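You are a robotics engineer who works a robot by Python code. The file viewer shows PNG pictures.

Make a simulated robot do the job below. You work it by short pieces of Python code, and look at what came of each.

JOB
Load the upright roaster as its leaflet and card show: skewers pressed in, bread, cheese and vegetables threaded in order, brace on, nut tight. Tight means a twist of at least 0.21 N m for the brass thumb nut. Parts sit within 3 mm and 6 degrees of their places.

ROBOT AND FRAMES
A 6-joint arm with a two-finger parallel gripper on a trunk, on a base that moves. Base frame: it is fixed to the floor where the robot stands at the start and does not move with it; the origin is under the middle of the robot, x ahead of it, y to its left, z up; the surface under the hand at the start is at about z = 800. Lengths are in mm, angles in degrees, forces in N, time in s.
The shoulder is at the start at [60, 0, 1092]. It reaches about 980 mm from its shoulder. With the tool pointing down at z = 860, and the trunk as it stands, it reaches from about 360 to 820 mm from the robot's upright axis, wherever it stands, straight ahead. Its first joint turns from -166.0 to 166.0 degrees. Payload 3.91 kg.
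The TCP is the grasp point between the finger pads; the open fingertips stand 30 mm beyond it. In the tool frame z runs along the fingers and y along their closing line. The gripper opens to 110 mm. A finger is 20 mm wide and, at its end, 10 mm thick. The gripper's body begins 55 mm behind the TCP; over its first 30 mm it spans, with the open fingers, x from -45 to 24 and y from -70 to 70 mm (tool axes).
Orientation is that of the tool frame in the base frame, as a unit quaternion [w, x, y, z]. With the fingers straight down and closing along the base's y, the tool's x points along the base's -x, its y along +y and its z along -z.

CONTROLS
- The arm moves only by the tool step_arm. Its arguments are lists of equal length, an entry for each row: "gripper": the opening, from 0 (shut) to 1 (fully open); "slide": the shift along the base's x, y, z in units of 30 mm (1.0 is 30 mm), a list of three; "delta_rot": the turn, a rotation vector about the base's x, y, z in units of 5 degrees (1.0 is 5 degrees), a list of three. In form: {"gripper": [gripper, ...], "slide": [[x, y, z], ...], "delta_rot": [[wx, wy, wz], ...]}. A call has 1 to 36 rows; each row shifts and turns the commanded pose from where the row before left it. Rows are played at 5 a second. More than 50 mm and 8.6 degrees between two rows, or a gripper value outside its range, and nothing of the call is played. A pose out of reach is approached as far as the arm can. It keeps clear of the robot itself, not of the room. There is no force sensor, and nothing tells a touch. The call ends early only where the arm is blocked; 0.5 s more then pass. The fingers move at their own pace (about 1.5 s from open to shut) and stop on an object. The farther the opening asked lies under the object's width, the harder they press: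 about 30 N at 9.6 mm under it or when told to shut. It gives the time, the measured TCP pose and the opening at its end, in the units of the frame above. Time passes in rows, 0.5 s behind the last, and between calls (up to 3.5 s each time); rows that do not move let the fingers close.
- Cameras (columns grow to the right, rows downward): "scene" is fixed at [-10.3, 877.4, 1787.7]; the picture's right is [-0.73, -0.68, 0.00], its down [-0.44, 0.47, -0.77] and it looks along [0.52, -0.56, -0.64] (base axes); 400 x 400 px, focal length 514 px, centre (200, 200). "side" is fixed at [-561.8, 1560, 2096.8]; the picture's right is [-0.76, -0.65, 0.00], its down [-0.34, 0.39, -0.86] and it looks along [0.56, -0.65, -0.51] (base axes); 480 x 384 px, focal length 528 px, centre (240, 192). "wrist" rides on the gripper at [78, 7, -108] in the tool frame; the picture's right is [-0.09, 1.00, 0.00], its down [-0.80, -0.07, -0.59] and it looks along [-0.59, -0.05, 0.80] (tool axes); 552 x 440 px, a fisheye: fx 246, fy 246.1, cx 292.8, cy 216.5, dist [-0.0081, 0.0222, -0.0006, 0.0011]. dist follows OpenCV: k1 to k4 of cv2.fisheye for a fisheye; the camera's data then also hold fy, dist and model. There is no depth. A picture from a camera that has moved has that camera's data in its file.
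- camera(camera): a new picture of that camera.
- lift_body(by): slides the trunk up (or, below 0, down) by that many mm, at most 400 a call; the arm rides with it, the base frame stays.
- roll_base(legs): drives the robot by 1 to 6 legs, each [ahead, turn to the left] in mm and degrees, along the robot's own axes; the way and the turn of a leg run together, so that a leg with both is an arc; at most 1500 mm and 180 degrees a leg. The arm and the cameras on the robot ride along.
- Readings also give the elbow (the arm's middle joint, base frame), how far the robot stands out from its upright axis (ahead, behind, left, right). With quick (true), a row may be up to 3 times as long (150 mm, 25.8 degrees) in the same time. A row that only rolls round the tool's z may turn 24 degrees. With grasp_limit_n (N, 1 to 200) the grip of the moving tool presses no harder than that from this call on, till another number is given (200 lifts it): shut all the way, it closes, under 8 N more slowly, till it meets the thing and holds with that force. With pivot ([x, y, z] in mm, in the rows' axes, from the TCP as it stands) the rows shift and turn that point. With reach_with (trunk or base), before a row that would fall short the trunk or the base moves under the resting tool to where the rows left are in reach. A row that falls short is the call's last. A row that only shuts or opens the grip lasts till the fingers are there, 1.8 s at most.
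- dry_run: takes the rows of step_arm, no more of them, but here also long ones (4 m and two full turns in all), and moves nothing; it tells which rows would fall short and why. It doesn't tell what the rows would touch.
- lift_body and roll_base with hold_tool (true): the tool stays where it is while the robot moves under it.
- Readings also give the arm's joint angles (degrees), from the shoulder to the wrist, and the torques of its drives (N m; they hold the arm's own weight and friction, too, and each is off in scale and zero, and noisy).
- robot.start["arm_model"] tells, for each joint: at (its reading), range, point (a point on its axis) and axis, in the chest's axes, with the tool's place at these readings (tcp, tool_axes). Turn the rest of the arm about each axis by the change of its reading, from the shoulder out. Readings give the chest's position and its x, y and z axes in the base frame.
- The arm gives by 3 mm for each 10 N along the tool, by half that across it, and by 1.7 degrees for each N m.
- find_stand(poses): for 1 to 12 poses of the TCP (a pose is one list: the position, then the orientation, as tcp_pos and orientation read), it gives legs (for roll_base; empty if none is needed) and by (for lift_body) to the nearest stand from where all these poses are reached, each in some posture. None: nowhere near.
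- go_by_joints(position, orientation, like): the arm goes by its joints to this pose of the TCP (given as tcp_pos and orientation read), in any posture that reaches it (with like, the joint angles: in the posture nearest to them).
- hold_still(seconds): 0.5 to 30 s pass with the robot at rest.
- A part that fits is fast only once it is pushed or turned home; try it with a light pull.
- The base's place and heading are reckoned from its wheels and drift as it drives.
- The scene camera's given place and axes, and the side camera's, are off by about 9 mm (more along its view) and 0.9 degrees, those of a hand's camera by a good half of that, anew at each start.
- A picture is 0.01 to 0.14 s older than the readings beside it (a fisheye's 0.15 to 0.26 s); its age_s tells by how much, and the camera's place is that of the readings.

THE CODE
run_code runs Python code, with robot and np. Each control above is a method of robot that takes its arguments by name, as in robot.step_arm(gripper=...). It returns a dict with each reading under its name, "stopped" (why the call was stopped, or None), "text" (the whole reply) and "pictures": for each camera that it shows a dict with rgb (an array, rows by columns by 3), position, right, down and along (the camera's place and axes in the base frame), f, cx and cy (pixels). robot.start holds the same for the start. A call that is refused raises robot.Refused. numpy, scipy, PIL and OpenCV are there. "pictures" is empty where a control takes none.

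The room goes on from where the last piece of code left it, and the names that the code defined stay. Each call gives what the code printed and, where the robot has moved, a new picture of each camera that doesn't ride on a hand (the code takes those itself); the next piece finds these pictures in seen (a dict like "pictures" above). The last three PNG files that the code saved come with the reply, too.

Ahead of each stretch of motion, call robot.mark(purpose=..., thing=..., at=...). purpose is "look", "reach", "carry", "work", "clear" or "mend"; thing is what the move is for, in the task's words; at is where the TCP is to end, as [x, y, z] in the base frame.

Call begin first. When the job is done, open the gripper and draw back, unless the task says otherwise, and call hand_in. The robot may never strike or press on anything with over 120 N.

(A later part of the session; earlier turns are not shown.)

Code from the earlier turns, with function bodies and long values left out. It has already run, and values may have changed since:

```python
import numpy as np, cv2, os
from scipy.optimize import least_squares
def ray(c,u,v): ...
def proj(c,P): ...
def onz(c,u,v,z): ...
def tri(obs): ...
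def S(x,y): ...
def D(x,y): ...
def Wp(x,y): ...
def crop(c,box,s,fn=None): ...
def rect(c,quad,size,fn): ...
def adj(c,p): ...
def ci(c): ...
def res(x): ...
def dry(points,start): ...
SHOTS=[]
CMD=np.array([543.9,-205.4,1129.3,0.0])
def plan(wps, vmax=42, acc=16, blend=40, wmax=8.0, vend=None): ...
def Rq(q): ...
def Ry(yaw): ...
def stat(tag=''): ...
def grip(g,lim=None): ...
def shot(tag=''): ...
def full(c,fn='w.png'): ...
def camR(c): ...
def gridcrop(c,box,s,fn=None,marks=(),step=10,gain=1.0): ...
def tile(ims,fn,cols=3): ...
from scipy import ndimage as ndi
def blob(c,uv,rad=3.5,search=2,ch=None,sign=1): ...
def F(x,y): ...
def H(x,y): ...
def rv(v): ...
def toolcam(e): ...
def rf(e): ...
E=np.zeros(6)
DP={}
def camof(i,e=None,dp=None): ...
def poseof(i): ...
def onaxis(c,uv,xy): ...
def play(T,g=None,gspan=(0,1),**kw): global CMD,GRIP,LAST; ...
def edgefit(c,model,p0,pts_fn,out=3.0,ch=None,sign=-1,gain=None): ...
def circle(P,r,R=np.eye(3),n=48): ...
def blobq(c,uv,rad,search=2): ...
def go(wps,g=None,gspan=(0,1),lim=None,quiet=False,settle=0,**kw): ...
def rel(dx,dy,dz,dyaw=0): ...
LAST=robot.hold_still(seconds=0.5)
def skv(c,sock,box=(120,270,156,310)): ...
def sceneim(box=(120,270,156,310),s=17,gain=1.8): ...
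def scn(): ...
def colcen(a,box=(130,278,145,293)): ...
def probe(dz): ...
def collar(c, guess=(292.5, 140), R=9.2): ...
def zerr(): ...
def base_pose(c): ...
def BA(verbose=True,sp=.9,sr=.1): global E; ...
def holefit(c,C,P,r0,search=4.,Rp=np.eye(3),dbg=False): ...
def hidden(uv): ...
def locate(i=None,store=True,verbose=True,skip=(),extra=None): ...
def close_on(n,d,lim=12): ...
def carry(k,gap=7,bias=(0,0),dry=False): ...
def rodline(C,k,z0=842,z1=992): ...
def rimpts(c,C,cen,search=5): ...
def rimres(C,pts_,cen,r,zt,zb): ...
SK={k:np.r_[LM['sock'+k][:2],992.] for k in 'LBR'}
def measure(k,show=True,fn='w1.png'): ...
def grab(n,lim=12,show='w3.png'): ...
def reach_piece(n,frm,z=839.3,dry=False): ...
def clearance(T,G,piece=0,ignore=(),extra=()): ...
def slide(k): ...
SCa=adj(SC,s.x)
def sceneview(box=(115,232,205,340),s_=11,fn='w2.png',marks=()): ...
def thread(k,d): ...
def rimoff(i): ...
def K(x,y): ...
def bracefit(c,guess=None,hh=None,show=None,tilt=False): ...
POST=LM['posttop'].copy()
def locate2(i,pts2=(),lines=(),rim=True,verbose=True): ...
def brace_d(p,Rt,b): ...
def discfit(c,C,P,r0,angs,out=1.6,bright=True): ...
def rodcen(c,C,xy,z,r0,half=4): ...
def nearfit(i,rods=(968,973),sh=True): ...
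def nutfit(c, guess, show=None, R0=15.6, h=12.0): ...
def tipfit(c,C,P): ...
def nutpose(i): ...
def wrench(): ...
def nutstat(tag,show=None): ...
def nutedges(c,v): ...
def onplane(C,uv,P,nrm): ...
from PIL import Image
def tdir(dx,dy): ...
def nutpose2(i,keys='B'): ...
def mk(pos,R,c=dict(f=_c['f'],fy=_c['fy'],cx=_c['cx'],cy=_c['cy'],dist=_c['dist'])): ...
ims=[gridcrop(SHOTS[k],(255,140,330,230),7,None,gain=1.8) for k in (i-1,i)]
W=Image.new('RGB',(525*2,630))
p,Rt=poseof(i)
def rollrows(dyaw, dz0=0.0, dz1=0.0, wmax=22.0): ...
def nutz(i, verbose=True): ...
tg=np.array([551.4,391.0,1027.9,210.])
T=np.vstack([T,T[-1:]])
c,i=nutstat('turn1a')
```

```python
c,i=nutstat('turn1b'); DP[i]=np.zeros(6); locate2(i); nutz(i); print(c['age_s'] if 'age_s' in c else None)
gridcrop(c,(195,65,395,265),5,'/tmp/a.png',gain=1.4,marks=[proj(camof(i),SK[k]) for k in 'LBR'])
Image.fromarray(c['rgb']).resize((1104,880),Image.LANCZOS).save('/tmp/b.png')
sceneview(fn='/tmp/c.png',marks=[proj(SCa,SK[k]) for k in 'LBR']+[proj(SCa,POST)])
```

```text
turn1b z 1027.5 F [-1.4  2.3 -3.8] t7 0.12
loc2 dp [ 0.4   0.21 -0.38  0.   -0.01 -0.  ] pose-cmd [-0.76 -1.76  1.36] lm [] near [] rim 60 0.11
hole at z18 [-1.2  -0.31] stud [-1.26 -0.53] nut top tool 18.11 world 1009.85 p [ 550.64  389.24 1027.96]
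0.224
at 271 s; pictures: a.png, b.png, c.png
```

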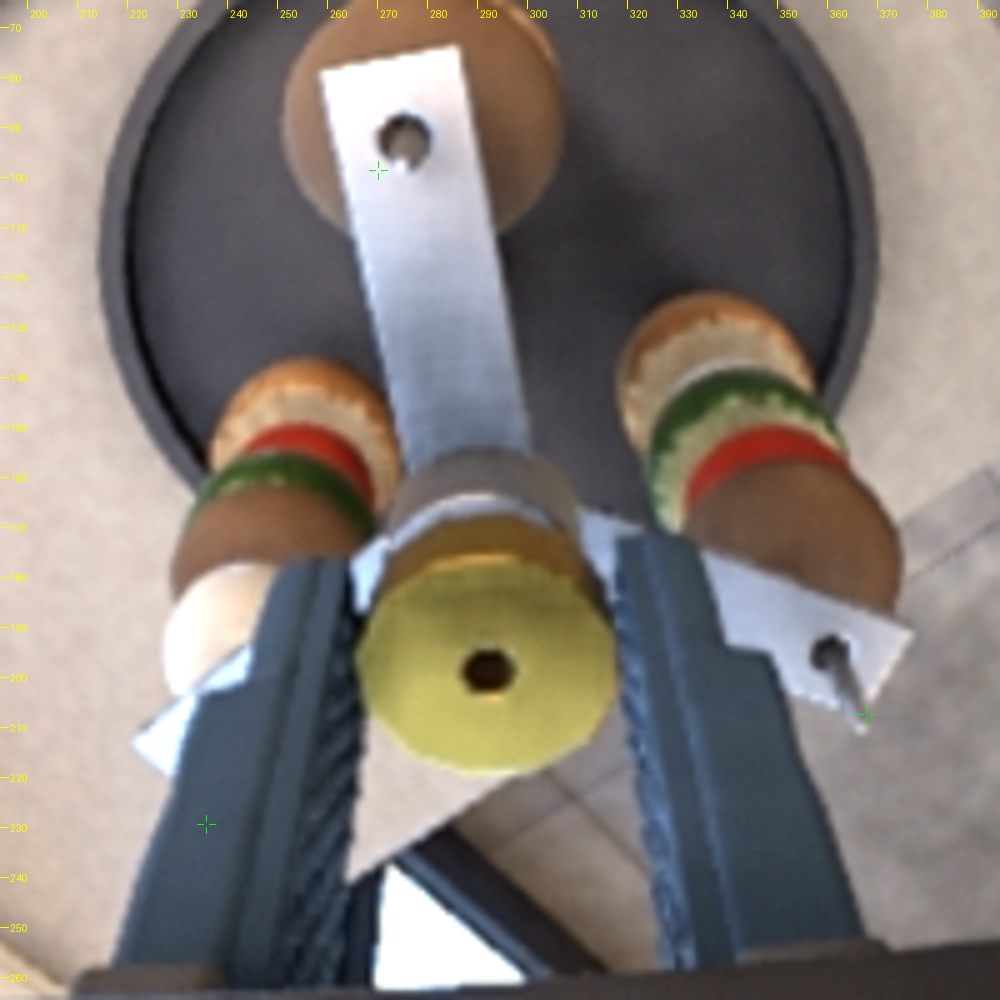

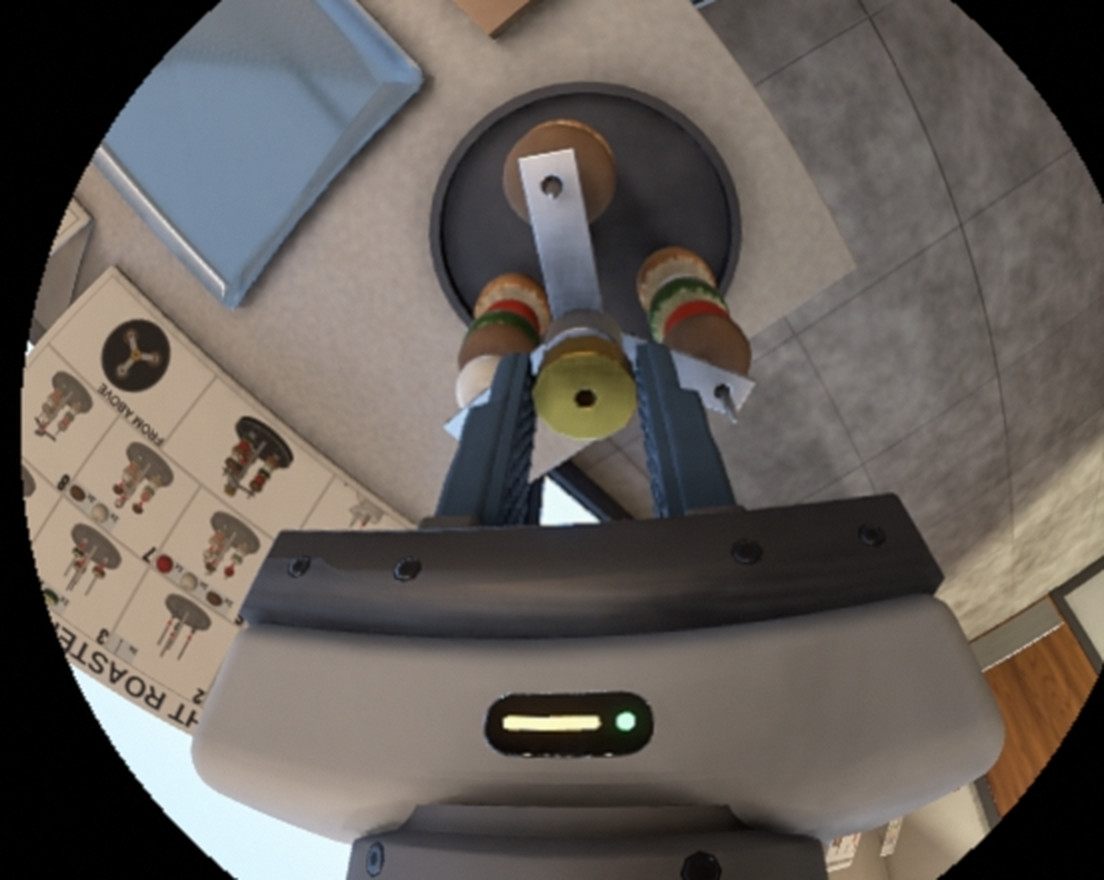

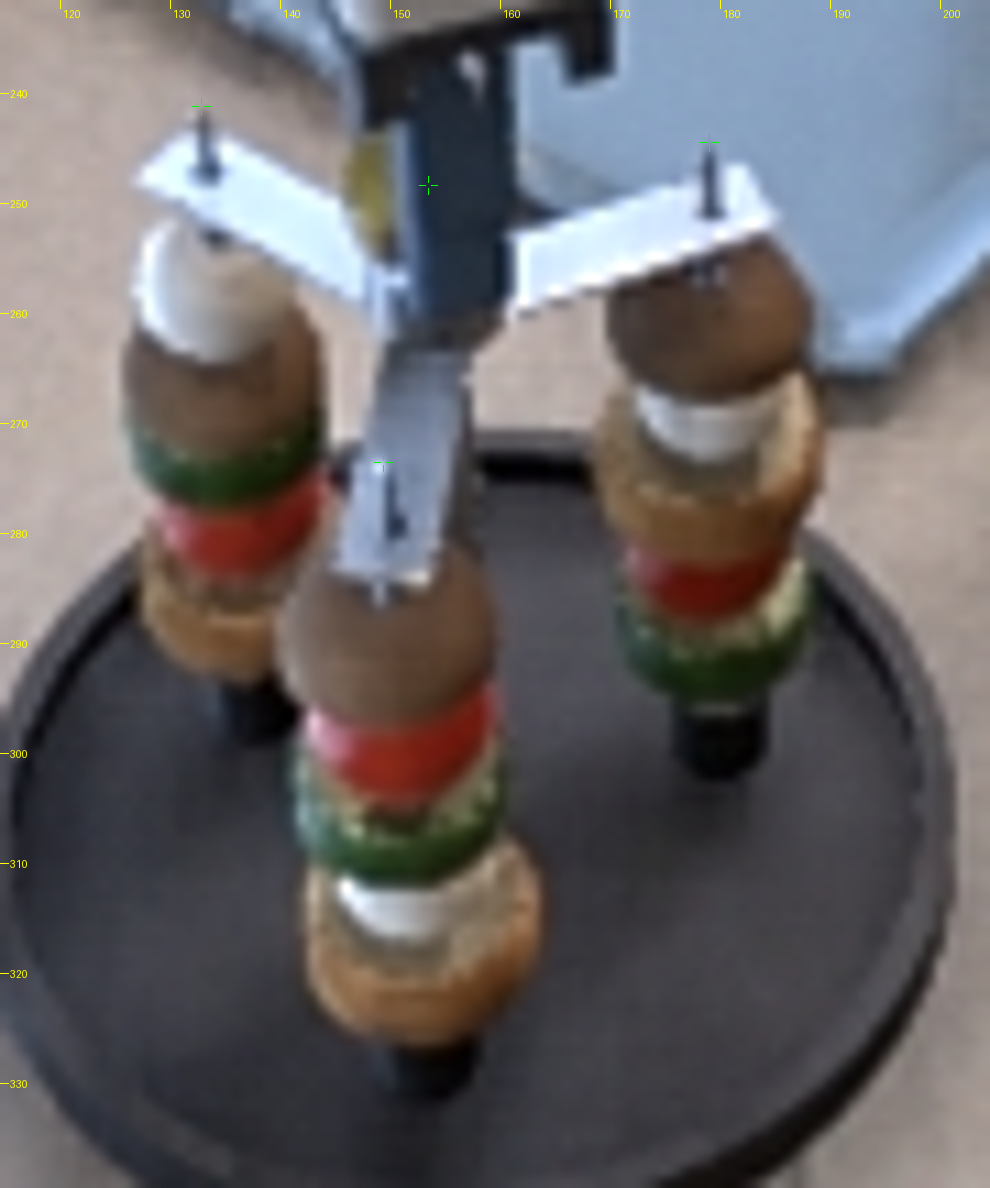

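```python
robot.mark(purpose='work',thing='brass thumb nut',at=[551.4,391.0,1025.5])
T=rollrows(-180,-0.6,-0.5); T=np.vstack([T,T[-1:],T[-1:]]); play(T); stat('turn1')
c,i=nutstat('turn1c'); nutpose2(i); nutz(i)
ims=[gridcrop(SHOTS[k],(255,140,330,230),7,None,gain=1.6) for k in (107,i)]
W=Image.new('RGB',(525*2,630))
for k,im in enumerate(ims): W.paste(im,(525*k,0))
W.save('/tmp/a.png')
sceneview(fn='/tmp/c.png',marks=[proj(SCa,SK[k]) for k in 'LBR']+[proj(SCa,POST)])
```

```text
turn1 t 273.8 cmd [ 551.4  391.  1025.5 -120. ] err [-0.2 -0.3  0.2] rot [ 0.042  0.156 -0.155] gw 31.4 tq [0.77, -17.36, 0.29, -5.28, -0.14, 0.3, 0.1] q7 164.7
turn1c z 1025.7 F [-0.3 -1.3 -6.1] t7 0.1
no landmarks
loc2 dp [ 2.04 -0.1   0.67 -0.01 -0.    0.  ] pose-cmd [1.62 0.09 1.94] lm [] near [ 28.4 -29. ] rim 41 0.1
hole at z18 [-1.1  -0.02] stud [-1.62 -0.51] nut top tool 18.86 world 1008.58 p [ 553.02  391.09 1027.44]
at 274 s; pictures: scene, side, a.png, c.png
```

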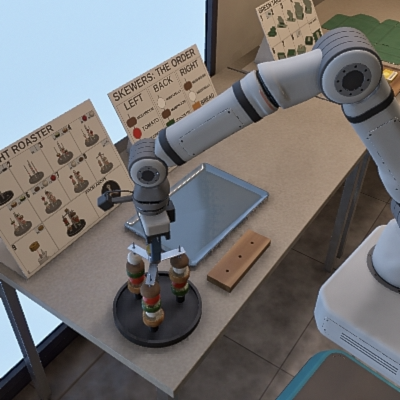

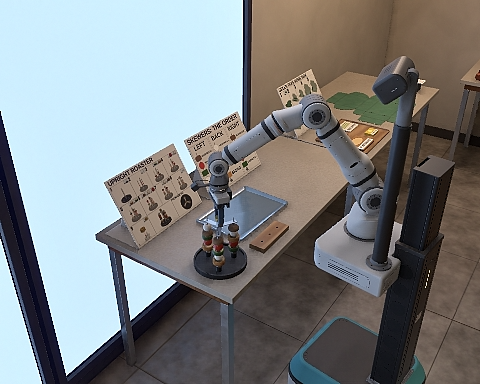

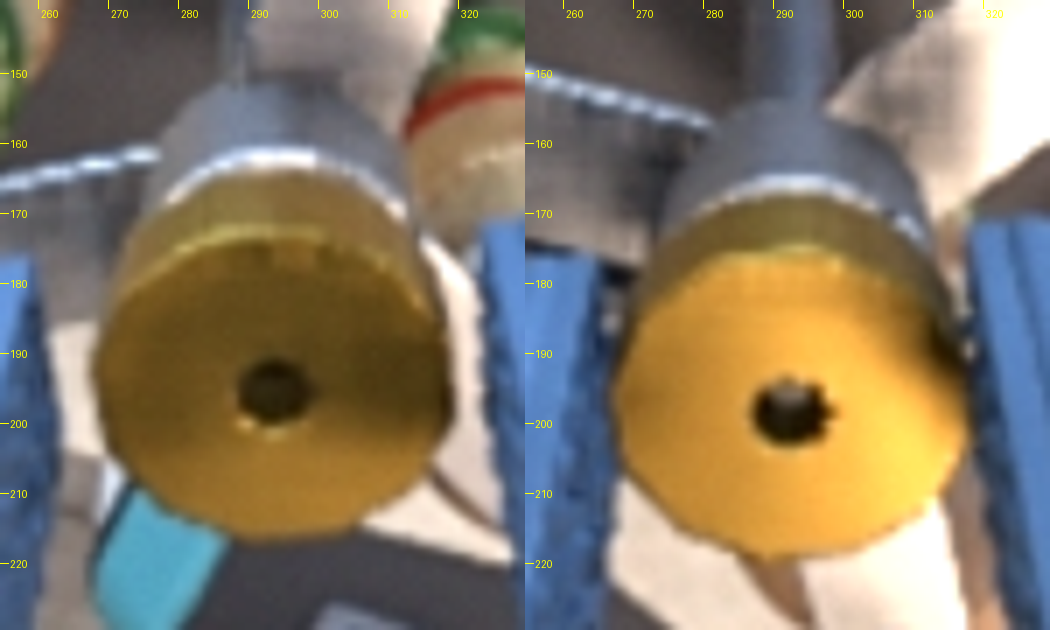

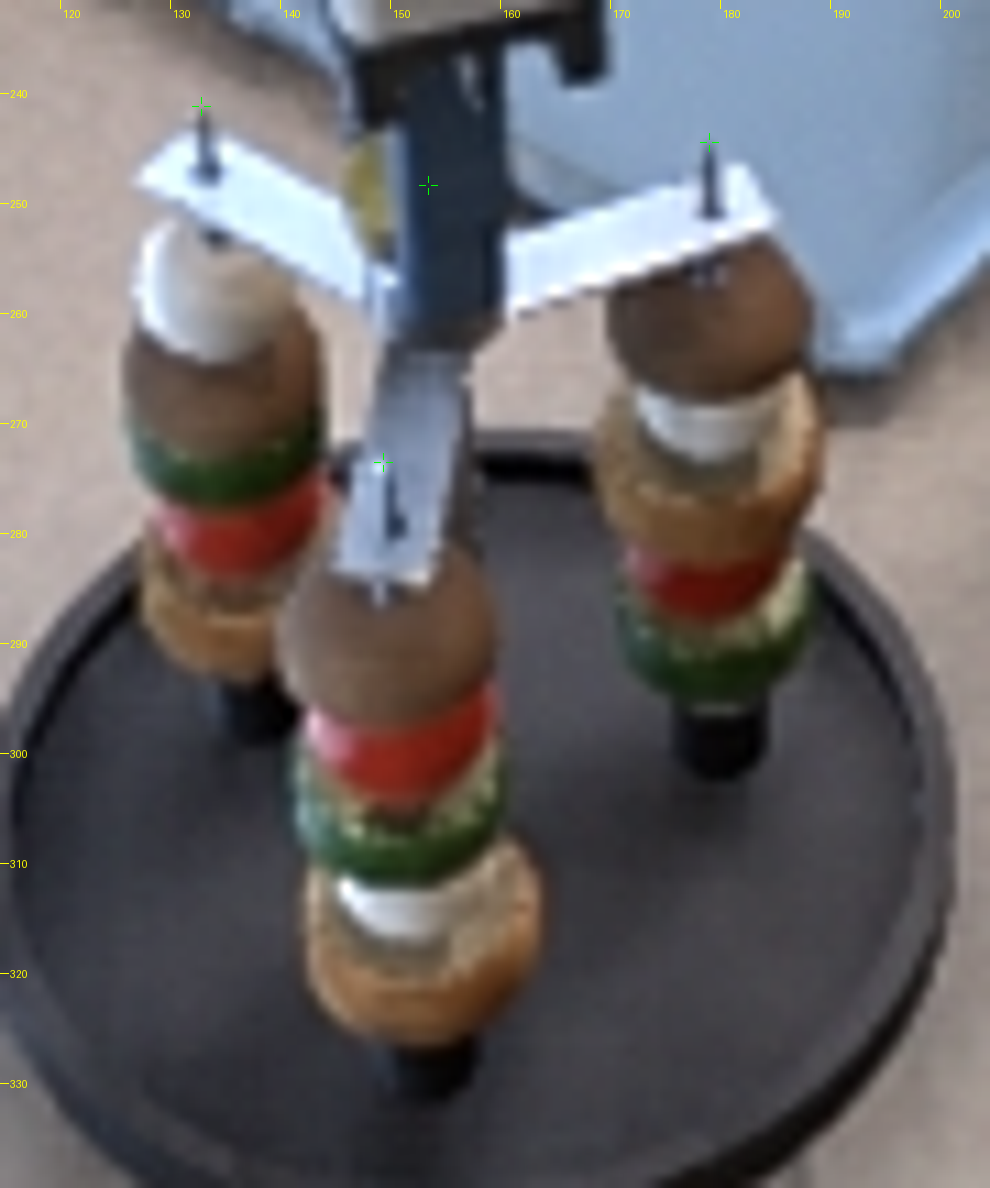

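```python
def rewind(x,y,z,yaw=210.,lim=12,op=42):
    robot.mark(purpose='reach',thing='brass thumb nut',at=[x,y,z])
    c0=CMD.copy(); T=rollrows(yaw-CMD[3],0,0,wmax=23.5); n=len(T)
    d=np.array([x,y,z])-c0[:3]; T[0,:3]+=d/2; T[1:,:3]+=d
    T=np.vstack([c0,T,T[-1:]]); G=[op]*(n+1)+[0]
    play(T,G,grasp_limit_n=lim); stat('regrip')
rewind(550.7,390.7,1026.5)
c,i=nutstat('grip2'); nutpose2(i); nutz(i)
def sbs(ks,fn='/tmp/a.png',box=(255,140,330,230),s=7,gain=1.7):
    ims=[gridcrop(SHOTS[k],box,s,None,gain=gain) for k in ks]; w,h=ims[0].size
    W=Image.new('RGB',(w*len(ims),h))
    for k,im in enumerate(ims): W.paste(im,(w*k,0))
    W.save(fn)
sbs((107,i))
def prof(k,x0=None):
    c=SHOTS[k]; g=c['rgb'].astype(float); x0=x0 or 292
    a=g[150:180,x0-3:x0+4].mean(1); print(k,'B',a[:,2].round().astype(int).tolist())
prof(107,293); prof(i)
```

```text
regrip t 279.5 cmd [ 550.7  390.7 1026.5  210. ] err [ 1.3 -1.4 -1.2] rot [-0.391  0.132 -0.093] gw 30.8 tq [0.87, -20.26, -0.15, -7.22, 0.02, -0.09, 0.09] q7 -165.2
grip2 z 1025.3 F [ 0.4  0.2 -1.6] t7 0.09
loc2 dp [ 0.63 -0.03  0.2   0.02 -0.11  0.05] pose-cmd [ 1.39 -0.75 -0.09] lm [ 0.4  0.   0.2 -0.4  0.1 -0.5] near [-0.1  0.4] rim 51 0.2
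hole at z18 [-1.33 -0.11] stud [-0.24 -0.3 ] nut top tool 16.24 world 1010.17 p [ 552.09  389.95 1026.41]
107 B [56, 58, 70, 78, 83, 84, 87, 89, 92, 91, 104, 146, 169, 132, 84, 52, 41, 39, 39, 40, 39, 39, 49, 46, 26, 16, 18, 18, 17, 17]
111 B [71, 68, 64, 61, 63, 68, 73, 75, 77, 79, 81, 83, 84, 84, 101, 143, 129, 86, 50, 40, 39, 39, 40, 40, 39, 42, 51, 37, 20, 19]
at 280 s; pictures: scene, side, a.png
```

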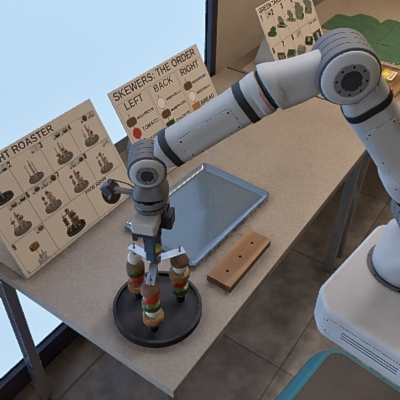

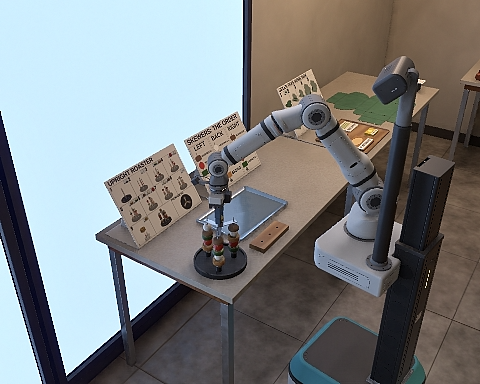

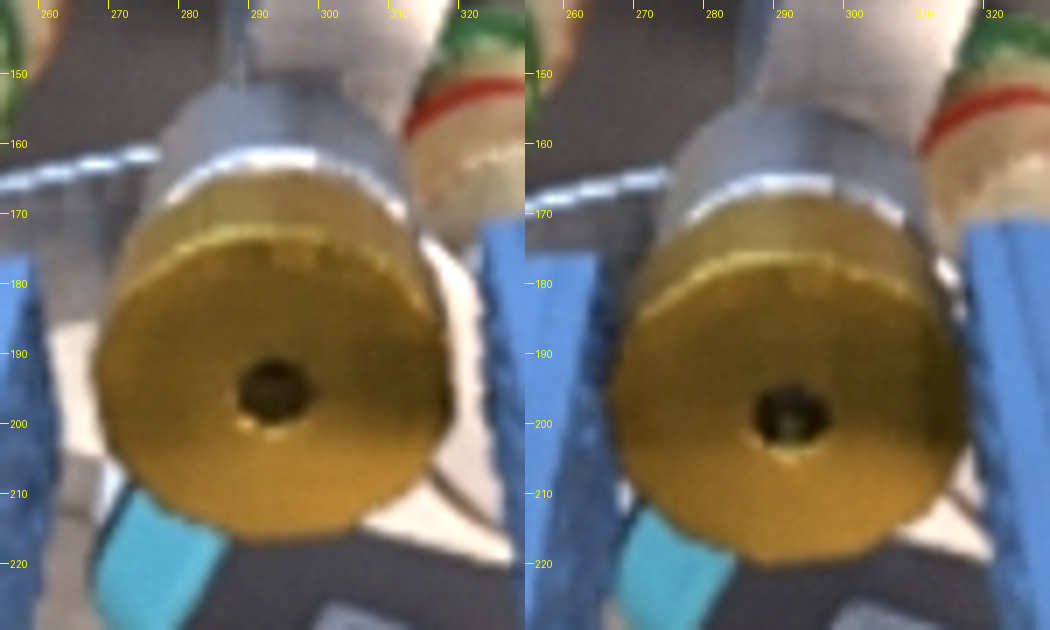

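```python
def stroke(dyaw=-330,dz=-1.0):
    robot.mark(purpose='work',thing='brass thumb nut',at=(CMD[:3]+[0,0,dz]).round(1).tolist())
    play(rollrows(dyaw,dz*.6,dz*.4,wmax=23.5)); stat('stroke'); print('  F',wrench().round(1))
def gap(k):
    c=SHOTS[k]; g=c['rgb'].astype(float); a=g[150:185,289:296].mean(1); b=a[:,2]; r=a[:,0]
    print(k,'B',b.round().astype(int).tolist()); 
stroke()
rewind(550.7,390.7,1026.0)
c,i=nutstat('grip3'); nutpose2(i); nutz(i); gap(111); gap(i); sbs((111,i))
```

```text
stroke t 283.7 cmd [ 550.7  390.7 1025.5 -120. ] err [ 0.7 -0.3 -0.7] rot [ 0.099  0.057 -0.098] gw 30.7 tq [0.71, -20.24, -0.03, -7.98, 0.13, -0.1, 0.16] q7 164.5
  F [ 0.2  0.7 -0.6]
regrip t 289.4 cmd [ 550.7  390.7 1026.   210. ] err [-0.5 -2.1  0.7] rot [-0.251  0.051  0.018] gw 30.2 tq [-0.87, -19.94, -0.02, -7.82, 0.43, -0.03, 0.1] q7 -165.2
grip3 z 1026.7 F [-1.4  1.9 -1. ] t7 0.1
loc2 dp [ 0.69  0.55 -0.35 -0.02 -0.04  0.07] pose-cmd [ 0.48 -1.07  0.87] lm [ 0.5 -0.4 -0.3 -0.2  0.1 -0.6] near [-0.4 -0. ] rim 53 0.15
hole at z18 [0.67 0.04] stud [ 0.7  -0.11] nut top tool 17.96 world 1008.91 p [ 551.18  389.63 1026.87]
111 B [71, 68, 64, 61, 63, 68, 73, 75, 77, 79, 81, 83, 84, 84, 101, 143, 129, 86, 50, 40, 39, 39, 40, 40, 39, 42, 51, 37, 20, 19, 19, 18, 17, 16, 16]
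112 B [61, 57, 58, 66, 75, 80, 83, 84, 86, 91, 94, 98, 115, 129, 98, 65, 49, 44, 43, 42, 40, 38, 39, 44, 44, 26, 21, 21, 22, 21, 15, 15, 16, 16, 16]
at 289 s; pictures: scene, side, a.png
```

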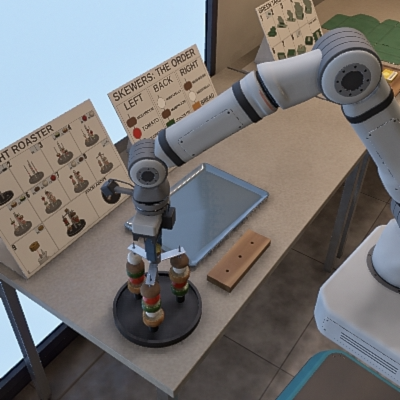

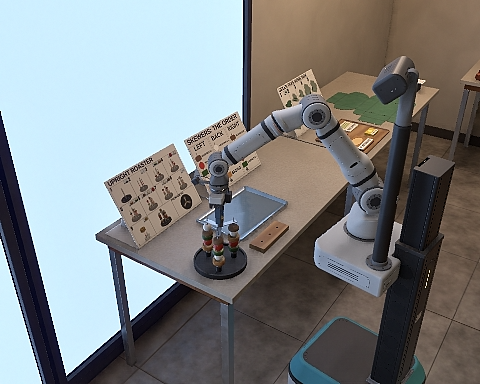

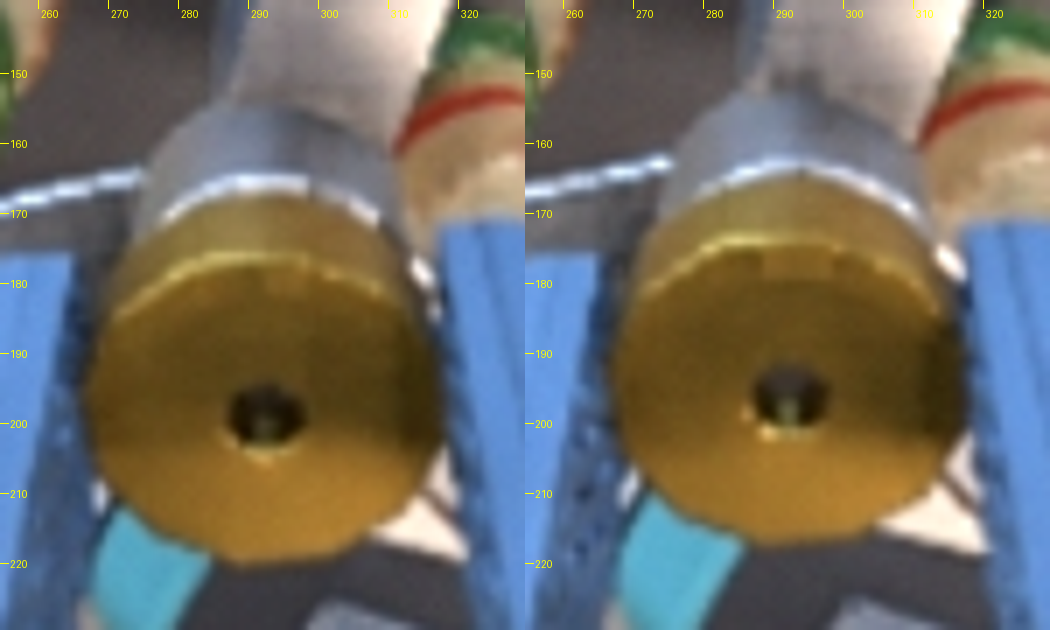

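```python
def holes(ks,fn='/tmp/a.png',gain=3.5):
    ims=[]
    for k in ks:
        c=SHOTS[k]; g=c['rgb'].astype(float).mean(2); sm=ndi.gaussian_filter(g,3)[185:210,280:304]; j,kk=np.unravel_index(sm.argmin(),sm.shape)
        ims.append(gridcrop(c,(280+kk-9,185+j-10,280+kk+10,185+j+10),16,None,gain=gain if k not in (110,109) else 1.5,step=2))
    w,h=ims[0].size; W=Image.new('RGB',(w*len(ims),h))
    for k,im in enumerate(ims): W.paste(im,(w*k,0))
    W.save(fn)
holes((107,110,111,112))
TC=toolcam(E)
for k,yh,yt in ((107,160.5,172.4),(111,164.3,176.0),(112,161.9,173.5)):
    p,Rt=poseof(k); xh=onz(TC,292,yh,p[2]-991.5)[0]; s=Rt.T@(POST-p)
    zs=np.arange(10,25,.01); xs=np.array([onz(TC,292,yt,z)[0] for z in zs[::10]])
    z=np.interp(-(xh-14+15.2),-xs,zs[::10]); print(k,'hub centre x',round(xh-14,2),'stud',s[0].round(2),'nut top',round(p[2]-z,2))
```

```text
107 hub centre x 1.34 stud 1.44 nut top 1011.0
111 hub centre x -0.19 stud -0.24 nut top 1009.98
112 hub centre x 1.26 stud 0.7 nut top 1010.21
at 289 s; pictures: a.png
```

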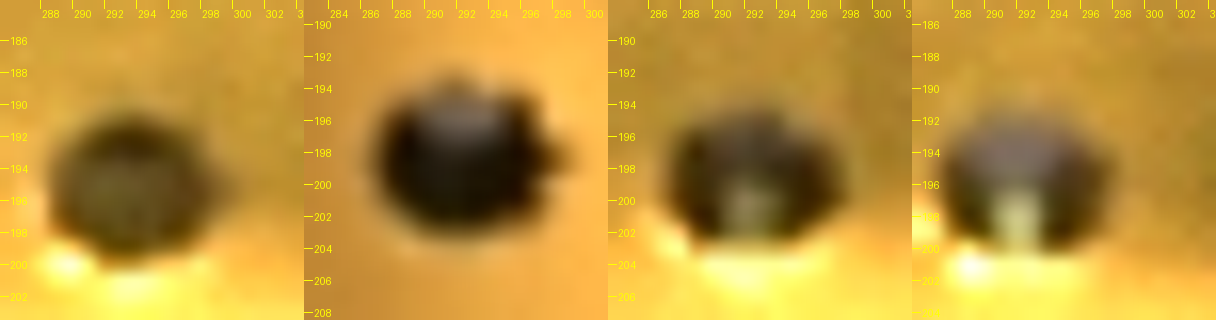

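```python
stroke(dz=-1.4)
rewind(550.8,390.8,1024.9)
c,i=nutstat('grip4'); nutpose2(i); z4=nutz(i); i4=i
if z4>1006.3:
    stroke(dz=-1.4)
    rewind(550.8,390.8,1023.6)
    c,i=nutstat('grip5'); nutpose2(i); nutz(i)
sbs((i4,i),'/tmp/b.png'); holes((111,112,i4,i))
```

```text
stroke t 293.6 cmd [ 550.7  390.7 1024.6 -120. ] err [ 1.3 -0.9  1.2] rot [-0.157  0.042  0.001] gw 29.5 tq [0.24, -19.65, 0.19, -6.07, -0.13, 0.48, 0.14] q7 164.6
  F [-1.2 -1.7 -2.1]
regrip t 299.7 cmd [ 550.8  390.8 1024.9  210. ] err [-0.8 -1.1  0.1] rot [-0.14   0.081 -0.233] gw 31.3 tq [-0.92, -20.24, 0.01, -8.2, 0.36, -0.64, 0.06] q7 -165.2
grip4 z 1025.0 F [ 0.6  3.5 -1.9] t7 0.06
loc2 dp [ 0.15 -1.14 -0.25  0.01 -0.09  0.08] pose-cmd [-0.59 -1.98  0.28] lm [ 0.5 -0.5 -0.  -0.1  0.3 -0.9] near [-0.1  0.4] rim 44 0.11
hole at z18 [ 0.93 -0.02] stud [ 1.92 -0.29] nut top tool 16.41 world 1008.77 p [ 550.21  388.82 1025.18]
stroke t 303.9 cmd [ 550.8  390.8 1023.5 -120. ] err [0.2 0.2 1.2] rot [ 0.057 -0.099 -0.254] gw 30.5 tq [-1.39, -19.25, 0.09, -5.3, 0.42, 0.36, 0.07] q7 165.0
  F [-3.   0.7 -3.9]
regrip t 309.6 cmd [ 550.8  390.8 1023.6  210. ] err [-1.  -1.2 -0.5] rot [ 0.     0.    -0.093] gw 31.6 tq [0.77, -19.69, 0.1, -7.32, 0.03, -0.14, 0.1] q7 -165.4
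grip5 z 1023.1 F [ 0.6  0.4 -2.2] t7 0.1
loc2 dp [ 0.75 -0.56  0.43 -0.02  0.01  0.08] pose-cmd [ 0.24 -1.33  0.05] lm [ 0.7 -0.1  0.1  0.   0.5 -0.6] near [ 0.  -0.2] rim 55 0.15
hole at z18 [ 0.01 -0.03] stud [ 0.85 -0.12] nut top tool 16.64 world 1007.01 p [ 551.04  389.47 1023.65]
at 310 s; pictures: scene, side, b.png, a.png
```

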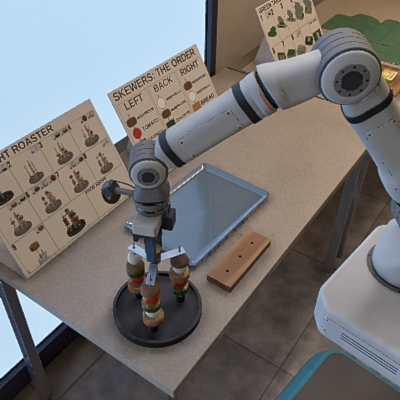

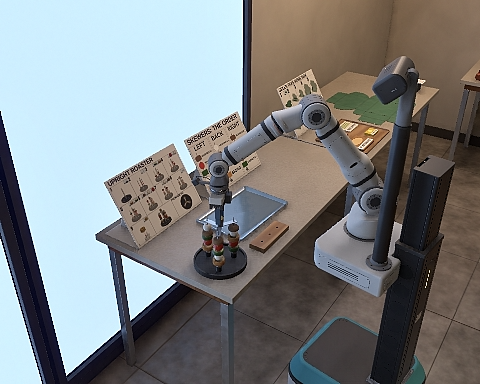

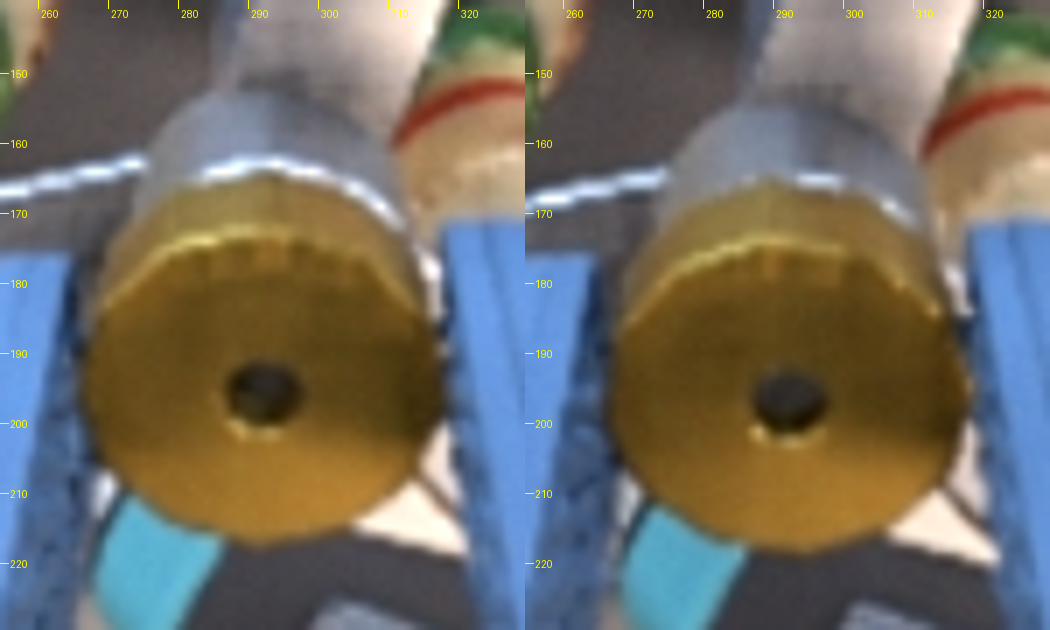

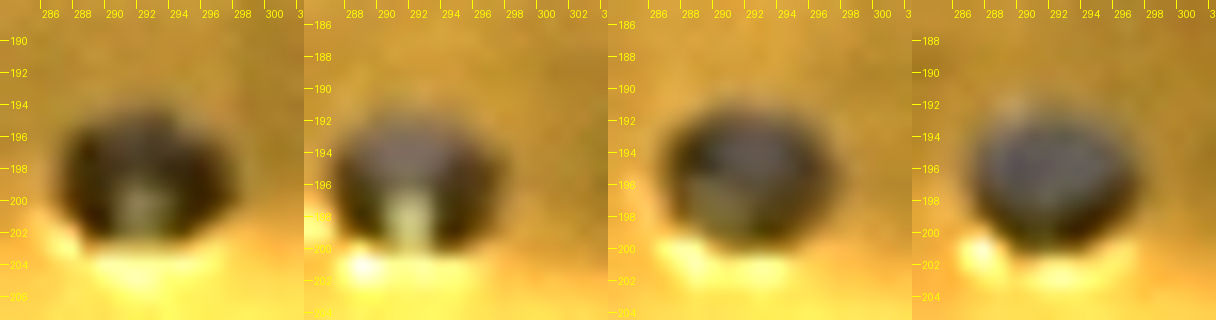

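```python
stroke(dz=-1.1)
ks=[i]
if LAST['joint torques'][6]<0.22 and LAST['joint torques'][6]>-0.02:
    rewind(550.9,390.8,1023.0)
    c,i=nutstat('grip6'); nutpose2(i); z6=nutz(i); ks.append(i)
    if z6>1005.0:
        stroke(dz=-1.1)
        if -0.02<LAST['joint torques'][6]<0.22:
            rewind(550.9,390.8,1022.3)
        c,i=nutstat('grip7'); nutpose2(i); nutz(i); ks.append(i)
else:
    c,i=nutstat('end5'); ks.append(i)
sbs(ks[-2:],'/tmp/b.png'); holes(ks)
```

```text
stroke t 314.0 cmd [ 550.8  390.8 1022.5 -120. ] err [ 0.3 -1.2 -0.4] rot [-0.141 -0.214 -0.411] gw 29.2 tq [-1.09, -20.91, -0.32, -6.51, 0.55, 0.75, 0.06] q7 165.2
  F [-4.3 -0.2  0.5]
regrip t 319.8 cmd [ 550.9  390.8 1023.   210. ] err [-0.4 -1.9 -0.5] rot [-0.14   0.081  0.269] gw 31.6 tq [0.95, -20.01, -0.16, -7.23, -0.06, -0.08, 0.11] q7 -165.6
grip6 z 1022.5 F [ 0.7 -0.1 -1.8] t7 0.11
loc2 dp [ 0.36  0.81 -0.36 -0.14 -0.03  0.03] pose-cmd [ 0.81 -0.76  0.22] lm [ 0.2  0.2  0.   0.2 -0.2 -0.3] near [-0.6 -0.2] rim 55 0.19
hole at z18 [0.01 1.54] stud [ 0.02 -0.01] nut top tool 17.99 world 1005.23 p [ 551.71  390.04 1023.22]
stroke t 324.1 cmd [ 550.9  390.8 1021.9 -120. ] err [0.1 0.4 0.6] rot [-0.256 -0.015 -0.155] gw 31.6 tq [-1.12, -18.65, -0.34, -5.94, 0.5, 0.66, 0.25] q7 165.0
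  F [-3.8  0.1 -2.8]
grip7 z 1022.5 F [-3.8  0.1 -2.8] t7 0.25
no landmarks
loc2 dp [ 1.82  0.6   0.01  0.01  0.02 -0.  ] pose-cmd [2.19 0.98 1.13] lm [] near [ 14.3 -19.5] rim 37 0.16
hole at z18 [12.39 -7.17] stud [-2.19 -0.31] nut top tool 41.63 world 981.40 p [ 553.09  391.78 1023.03]
at 324 s; pictures: scene, side, b.png, a.png
```

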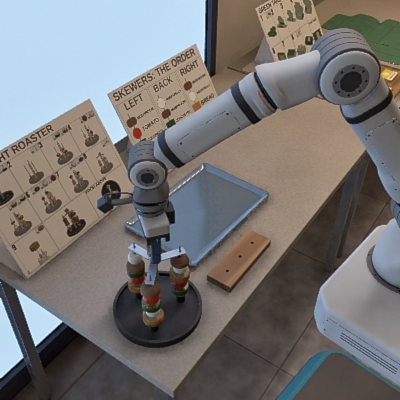

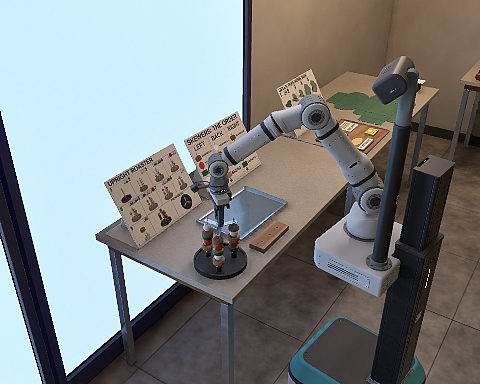

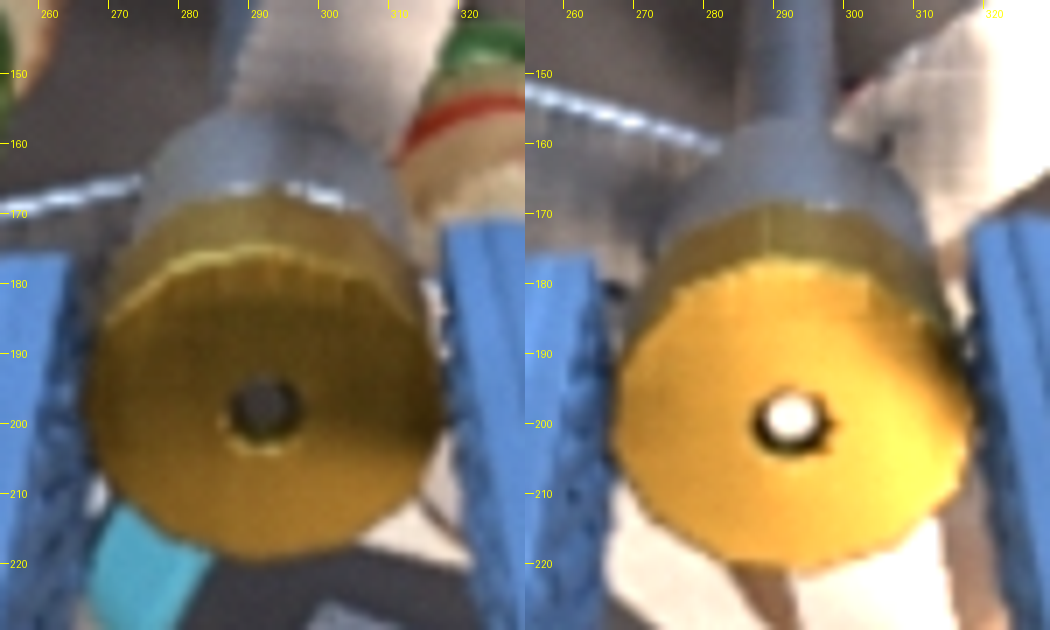

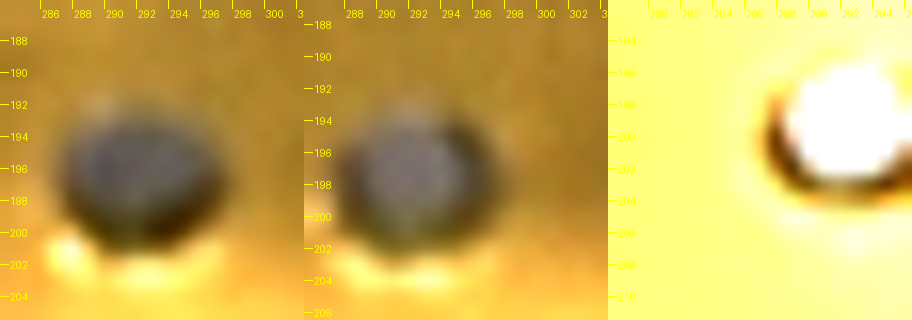

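```python
def t7(n=4):
    global LAST
    v=[]
    for k in range(n):
        LAST=robot.hold_still(seconds=0.5); v.append(LAST['joint torques'][6])
    print('t7',v,'mean %.3f'%np.mean(v),'gw',LAST['grip_width'],'q7',LAST['joint angles'][6]); return np.mean(v)
w=robot.camera(camera='scene'); print([k for k in w]); print(w.get('joint torques'))
t7(3)
sceneview(box=(125,225,190,290),s_=15,fn='/tmp/c.png',marks=[proj(SCa,SK[k]) for k in 'LBR']+[proj(SCa,POST)])
```

```text
['stopped', 'text', 'taken', 'pictures']
None
t7 [0.24, 0.24, 0.23] mean 0.237 gw 31.6 q7 165.0
at 326 s; pictures: scene, side, c.png
```

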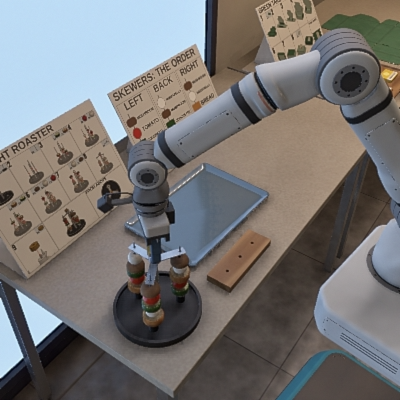

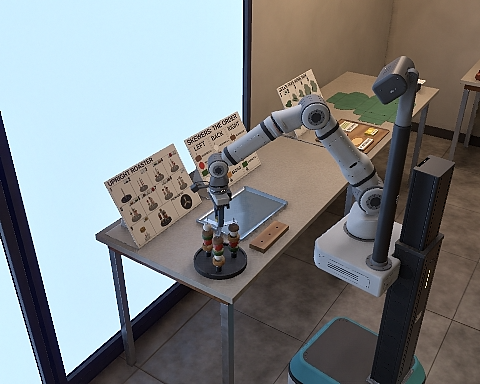

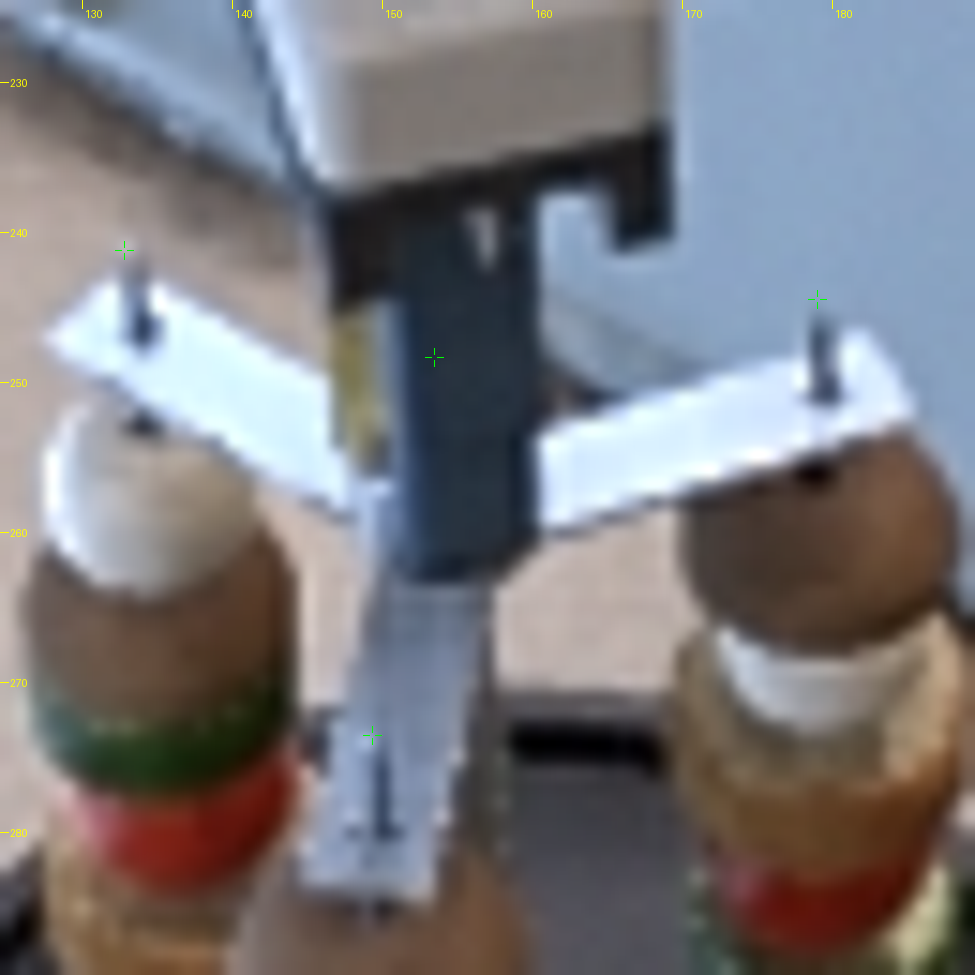

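```python
def flats(k,zt=17.5,show=None):
    c=SHOTS[k]; TC=toolcam(E); rgb=c['rgb'].astype(float); y=(rgb[...,0]-rgb[...,2])/(rgb.sum(2)+30)
    m=(y>0.17); m[:178]=0; m[230:]=0; m[:,:260]=0; m[:,325:]=0
    g=ndi.gaussian_filter(y,.4); cen=np.array([0.,0.])
    best=None
    for x0 in (-3,-1.5,0,1.5):
        obs=[]
        for an in np.radians(np.arange(110,251,2)):
            n=np.array([np.cos(an),np.sin(an),0]); r=np.arange(12.5,18.5,.1); uv=proj(TC,np.array([x0,0,zt])+r[:,None]*n)
            pr=ndi.map_coordinates(g,[uv[:,1],uv[:,0]],order=3); kk=np.gradient(pr).argmin()
            if 2<kk<len(r)-3: obs.append(onz(TC,*uv[kk],zt)[:2])
        obs=np.array(obs)
        def f(v):
            q=obs-v[:2]; a=(np.degrees(np.arctan2(q[:,1],q[:,0]))-v[2]+15)%30-15
            return np.r_[np.hypot(*q.T)*np.cos(np.radians(a))-v[3],(v[3]-15.5)*2]
        for ph in (-10,0,10):
            s=least_squares(f,[x0,0,ph,15.5],loss='cauchy',f_scale=.15)
            sc=np.median(np.abs(s.fun))+ (71-len(obs))*.01
            if best is None or sc<best[0]: best=(sc,s.x.copy(),len(obs))
    v=best[1]; v[2]=(v[2]+15)%30-15; print(k,'flats',v.round(2),round(best[0],3),best[2])
    if show:
        a=np.radians(v[2]+15+np.arange(13)*30); Rv=v[3]/np.cos(np.radians(15))
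        gridcrop(c,(255,155,330,230),12,show,gain=1.1,marks=[proj(TC,np.stack([v[0]+Rv*np.cos(a),v[1]+Rv*np.sin(a),np.full(13,zt)],1))])
    return v
for k in range(107,len(SHOTS)): v=flats(k,show='/tmp/a.png' if k==len(SHOTS)-1 else None)
```

```text
107 flats [-0.33  0.96 -1.83 14.09] 0.172 71
108 flats [ 0.81  0.36 -0.87 16.16] 0.111 69
109 flats [ 0.76  0.41 -2.1  16.11] 0.114 71
110 flats [-1.57 -0.13 -0.01 14.58] 0.132 71
111 flats [-3.22 -0.05  1.67 13.96] 0.153 71
112 flats [ 0.51 -0.03 -0.34 14.77] 0.151 71
113 flats [-0.45 -0.05 -9.01 14.04] 0.165 71
114 flats [ -0.34  -0.01 -11.62  14.71] 0.167 71
115 flats [-2.94 -0.01 -6.34 13.7 ] 0.148 71
116 flats [-2.15 -0.08 14.46 15.24] 0.109 70
at 326 s; pictures: a.png
```

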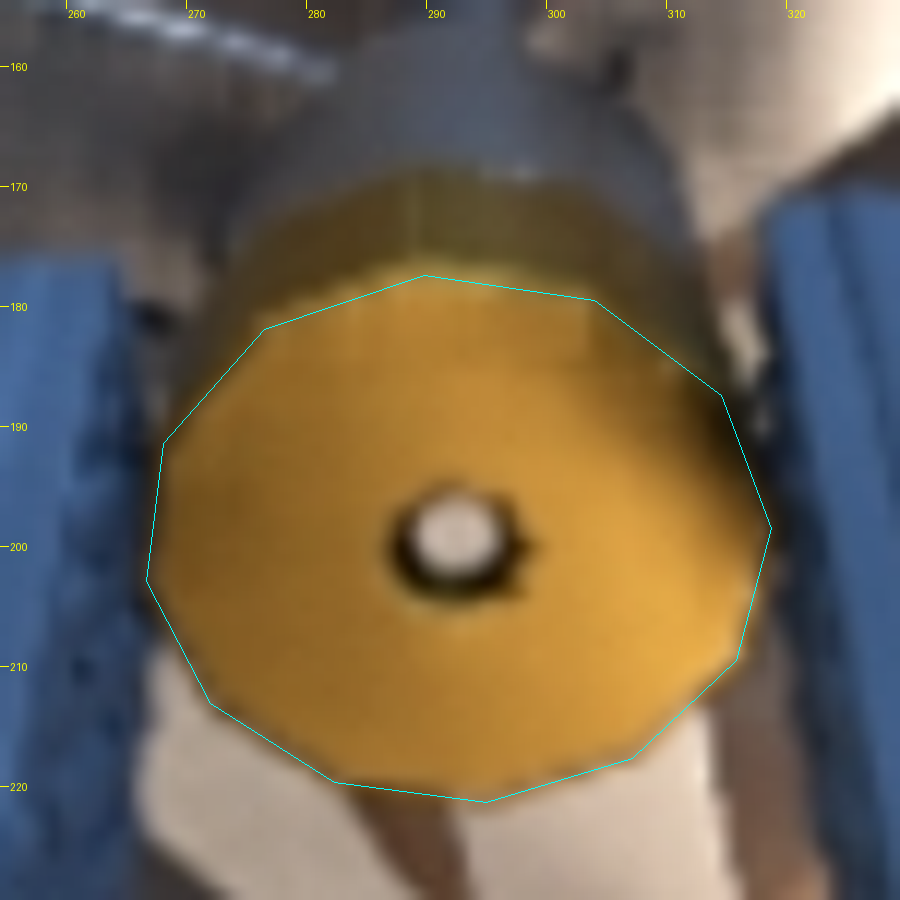

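```python
rewind(551.2,391.3,1023.6,yaw=15.5,lim=200)
t7(1); print(wrench().round(1))
c,i=nutstat('firm'); locate(i); locate2(i); v=flats(i)
robot.mark(purpose='work',thing='brass thumb nut',at=CMD[:3].round(1).tolist())
play(rollrows(-15)); stat('tight1'); t7(1); print(wrench().round(1))
c,j=nutstat('tight1'); locate(j); locate2(j); v=flats(j)
ims=[gridcrop(SHOTS[k],(195,105,395,275),3,None,gain=1.3,marks=[proj(camof(k),SK[q]) for q in 'LR']) for k in (i,j)]
W=Image.new('RGB',(1200,510)); W.paste(ims[0],(0,0)); W.paste(ims[1],(600,0)); W.save('/tmp/a.png'); sbs((i,j),'/tmp/b.png',gain=1.3)
```

```text
regrip t 329.2 cmd [ 551.2  391.3 1023.6   15.5] err [-0.7 -2.6 -0.3] rot [-0.083 -0.242  0.128] gw 31.0 tq [-0.55, -19.72, -0.07, -7.35, 0.11, -0.14, 0.15] q7 29.1
t7 [0.07] mean 0.070 gw 31.0 q7 29.1
[-0.6  1.4 -2. ]
firm z 1023.3 F [-0.6  1.4 -2. ] t7 0.07
loc 117 firm n 3 rms 0.06 dp [ 0.63  0.55 -0.15  0.01 -0.01  0.02] pose [ 550.63  389.26 1023.64] -cmd [-0.57 -2.04  0.04] rot [-0.08 -0.14  0.13]
loc2 dp [ 0.71  1.09  0.27  0.   -0.01  0.  ] pose-cmd [-0.49 -1.49  0.46] lm [-0.4 -0.1 -0.1 -0.  -0.3  0. ] near [] rim 42 0.19
117 flats [-0.23 -0.12 -0.29 15.15] 0.086 68
tight1 t 330.7 cmd [ 551.2  391.3 1023.6    0.5] err [-0.4 -2.5 -0.4] rot [-0.115 -0.     0.073] gw 30.2 tq [0.72, -21.46, -0.46, -8.35, 0.14, -0.05, 0.14] q7 44.1
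t7 [0.15] mean 0.150 gw 30.0 q7 44.1
[0.5 0.3 1.1]
tight1 z 1023.2 F [0.5 0.3 1.1] t7 0.15
loc 118 tight1 n 3 rms 0.08 dp [ 0.3  -0.    0.04 -0.   -0.01  0.02] pose [ 551.67  389.47 1023.46] -cmd [ 0.47 -1.83 -0.14] rot [-0.17  0.02 -0.01]
loc2 dp [ 0.19  0.41  0.61  0.01 -0.01  0.03] pose-cmd [ 0.36 -1.42  0.43] lm [-0.2 -0.   0.   0.1  0.3  0.3] near [] rim 43 0.2
118 flats [  0.4   -0.06 -13.87  15.53] 0.127 69
at 331 s; pictures: scene, side, a.png, b.png
```

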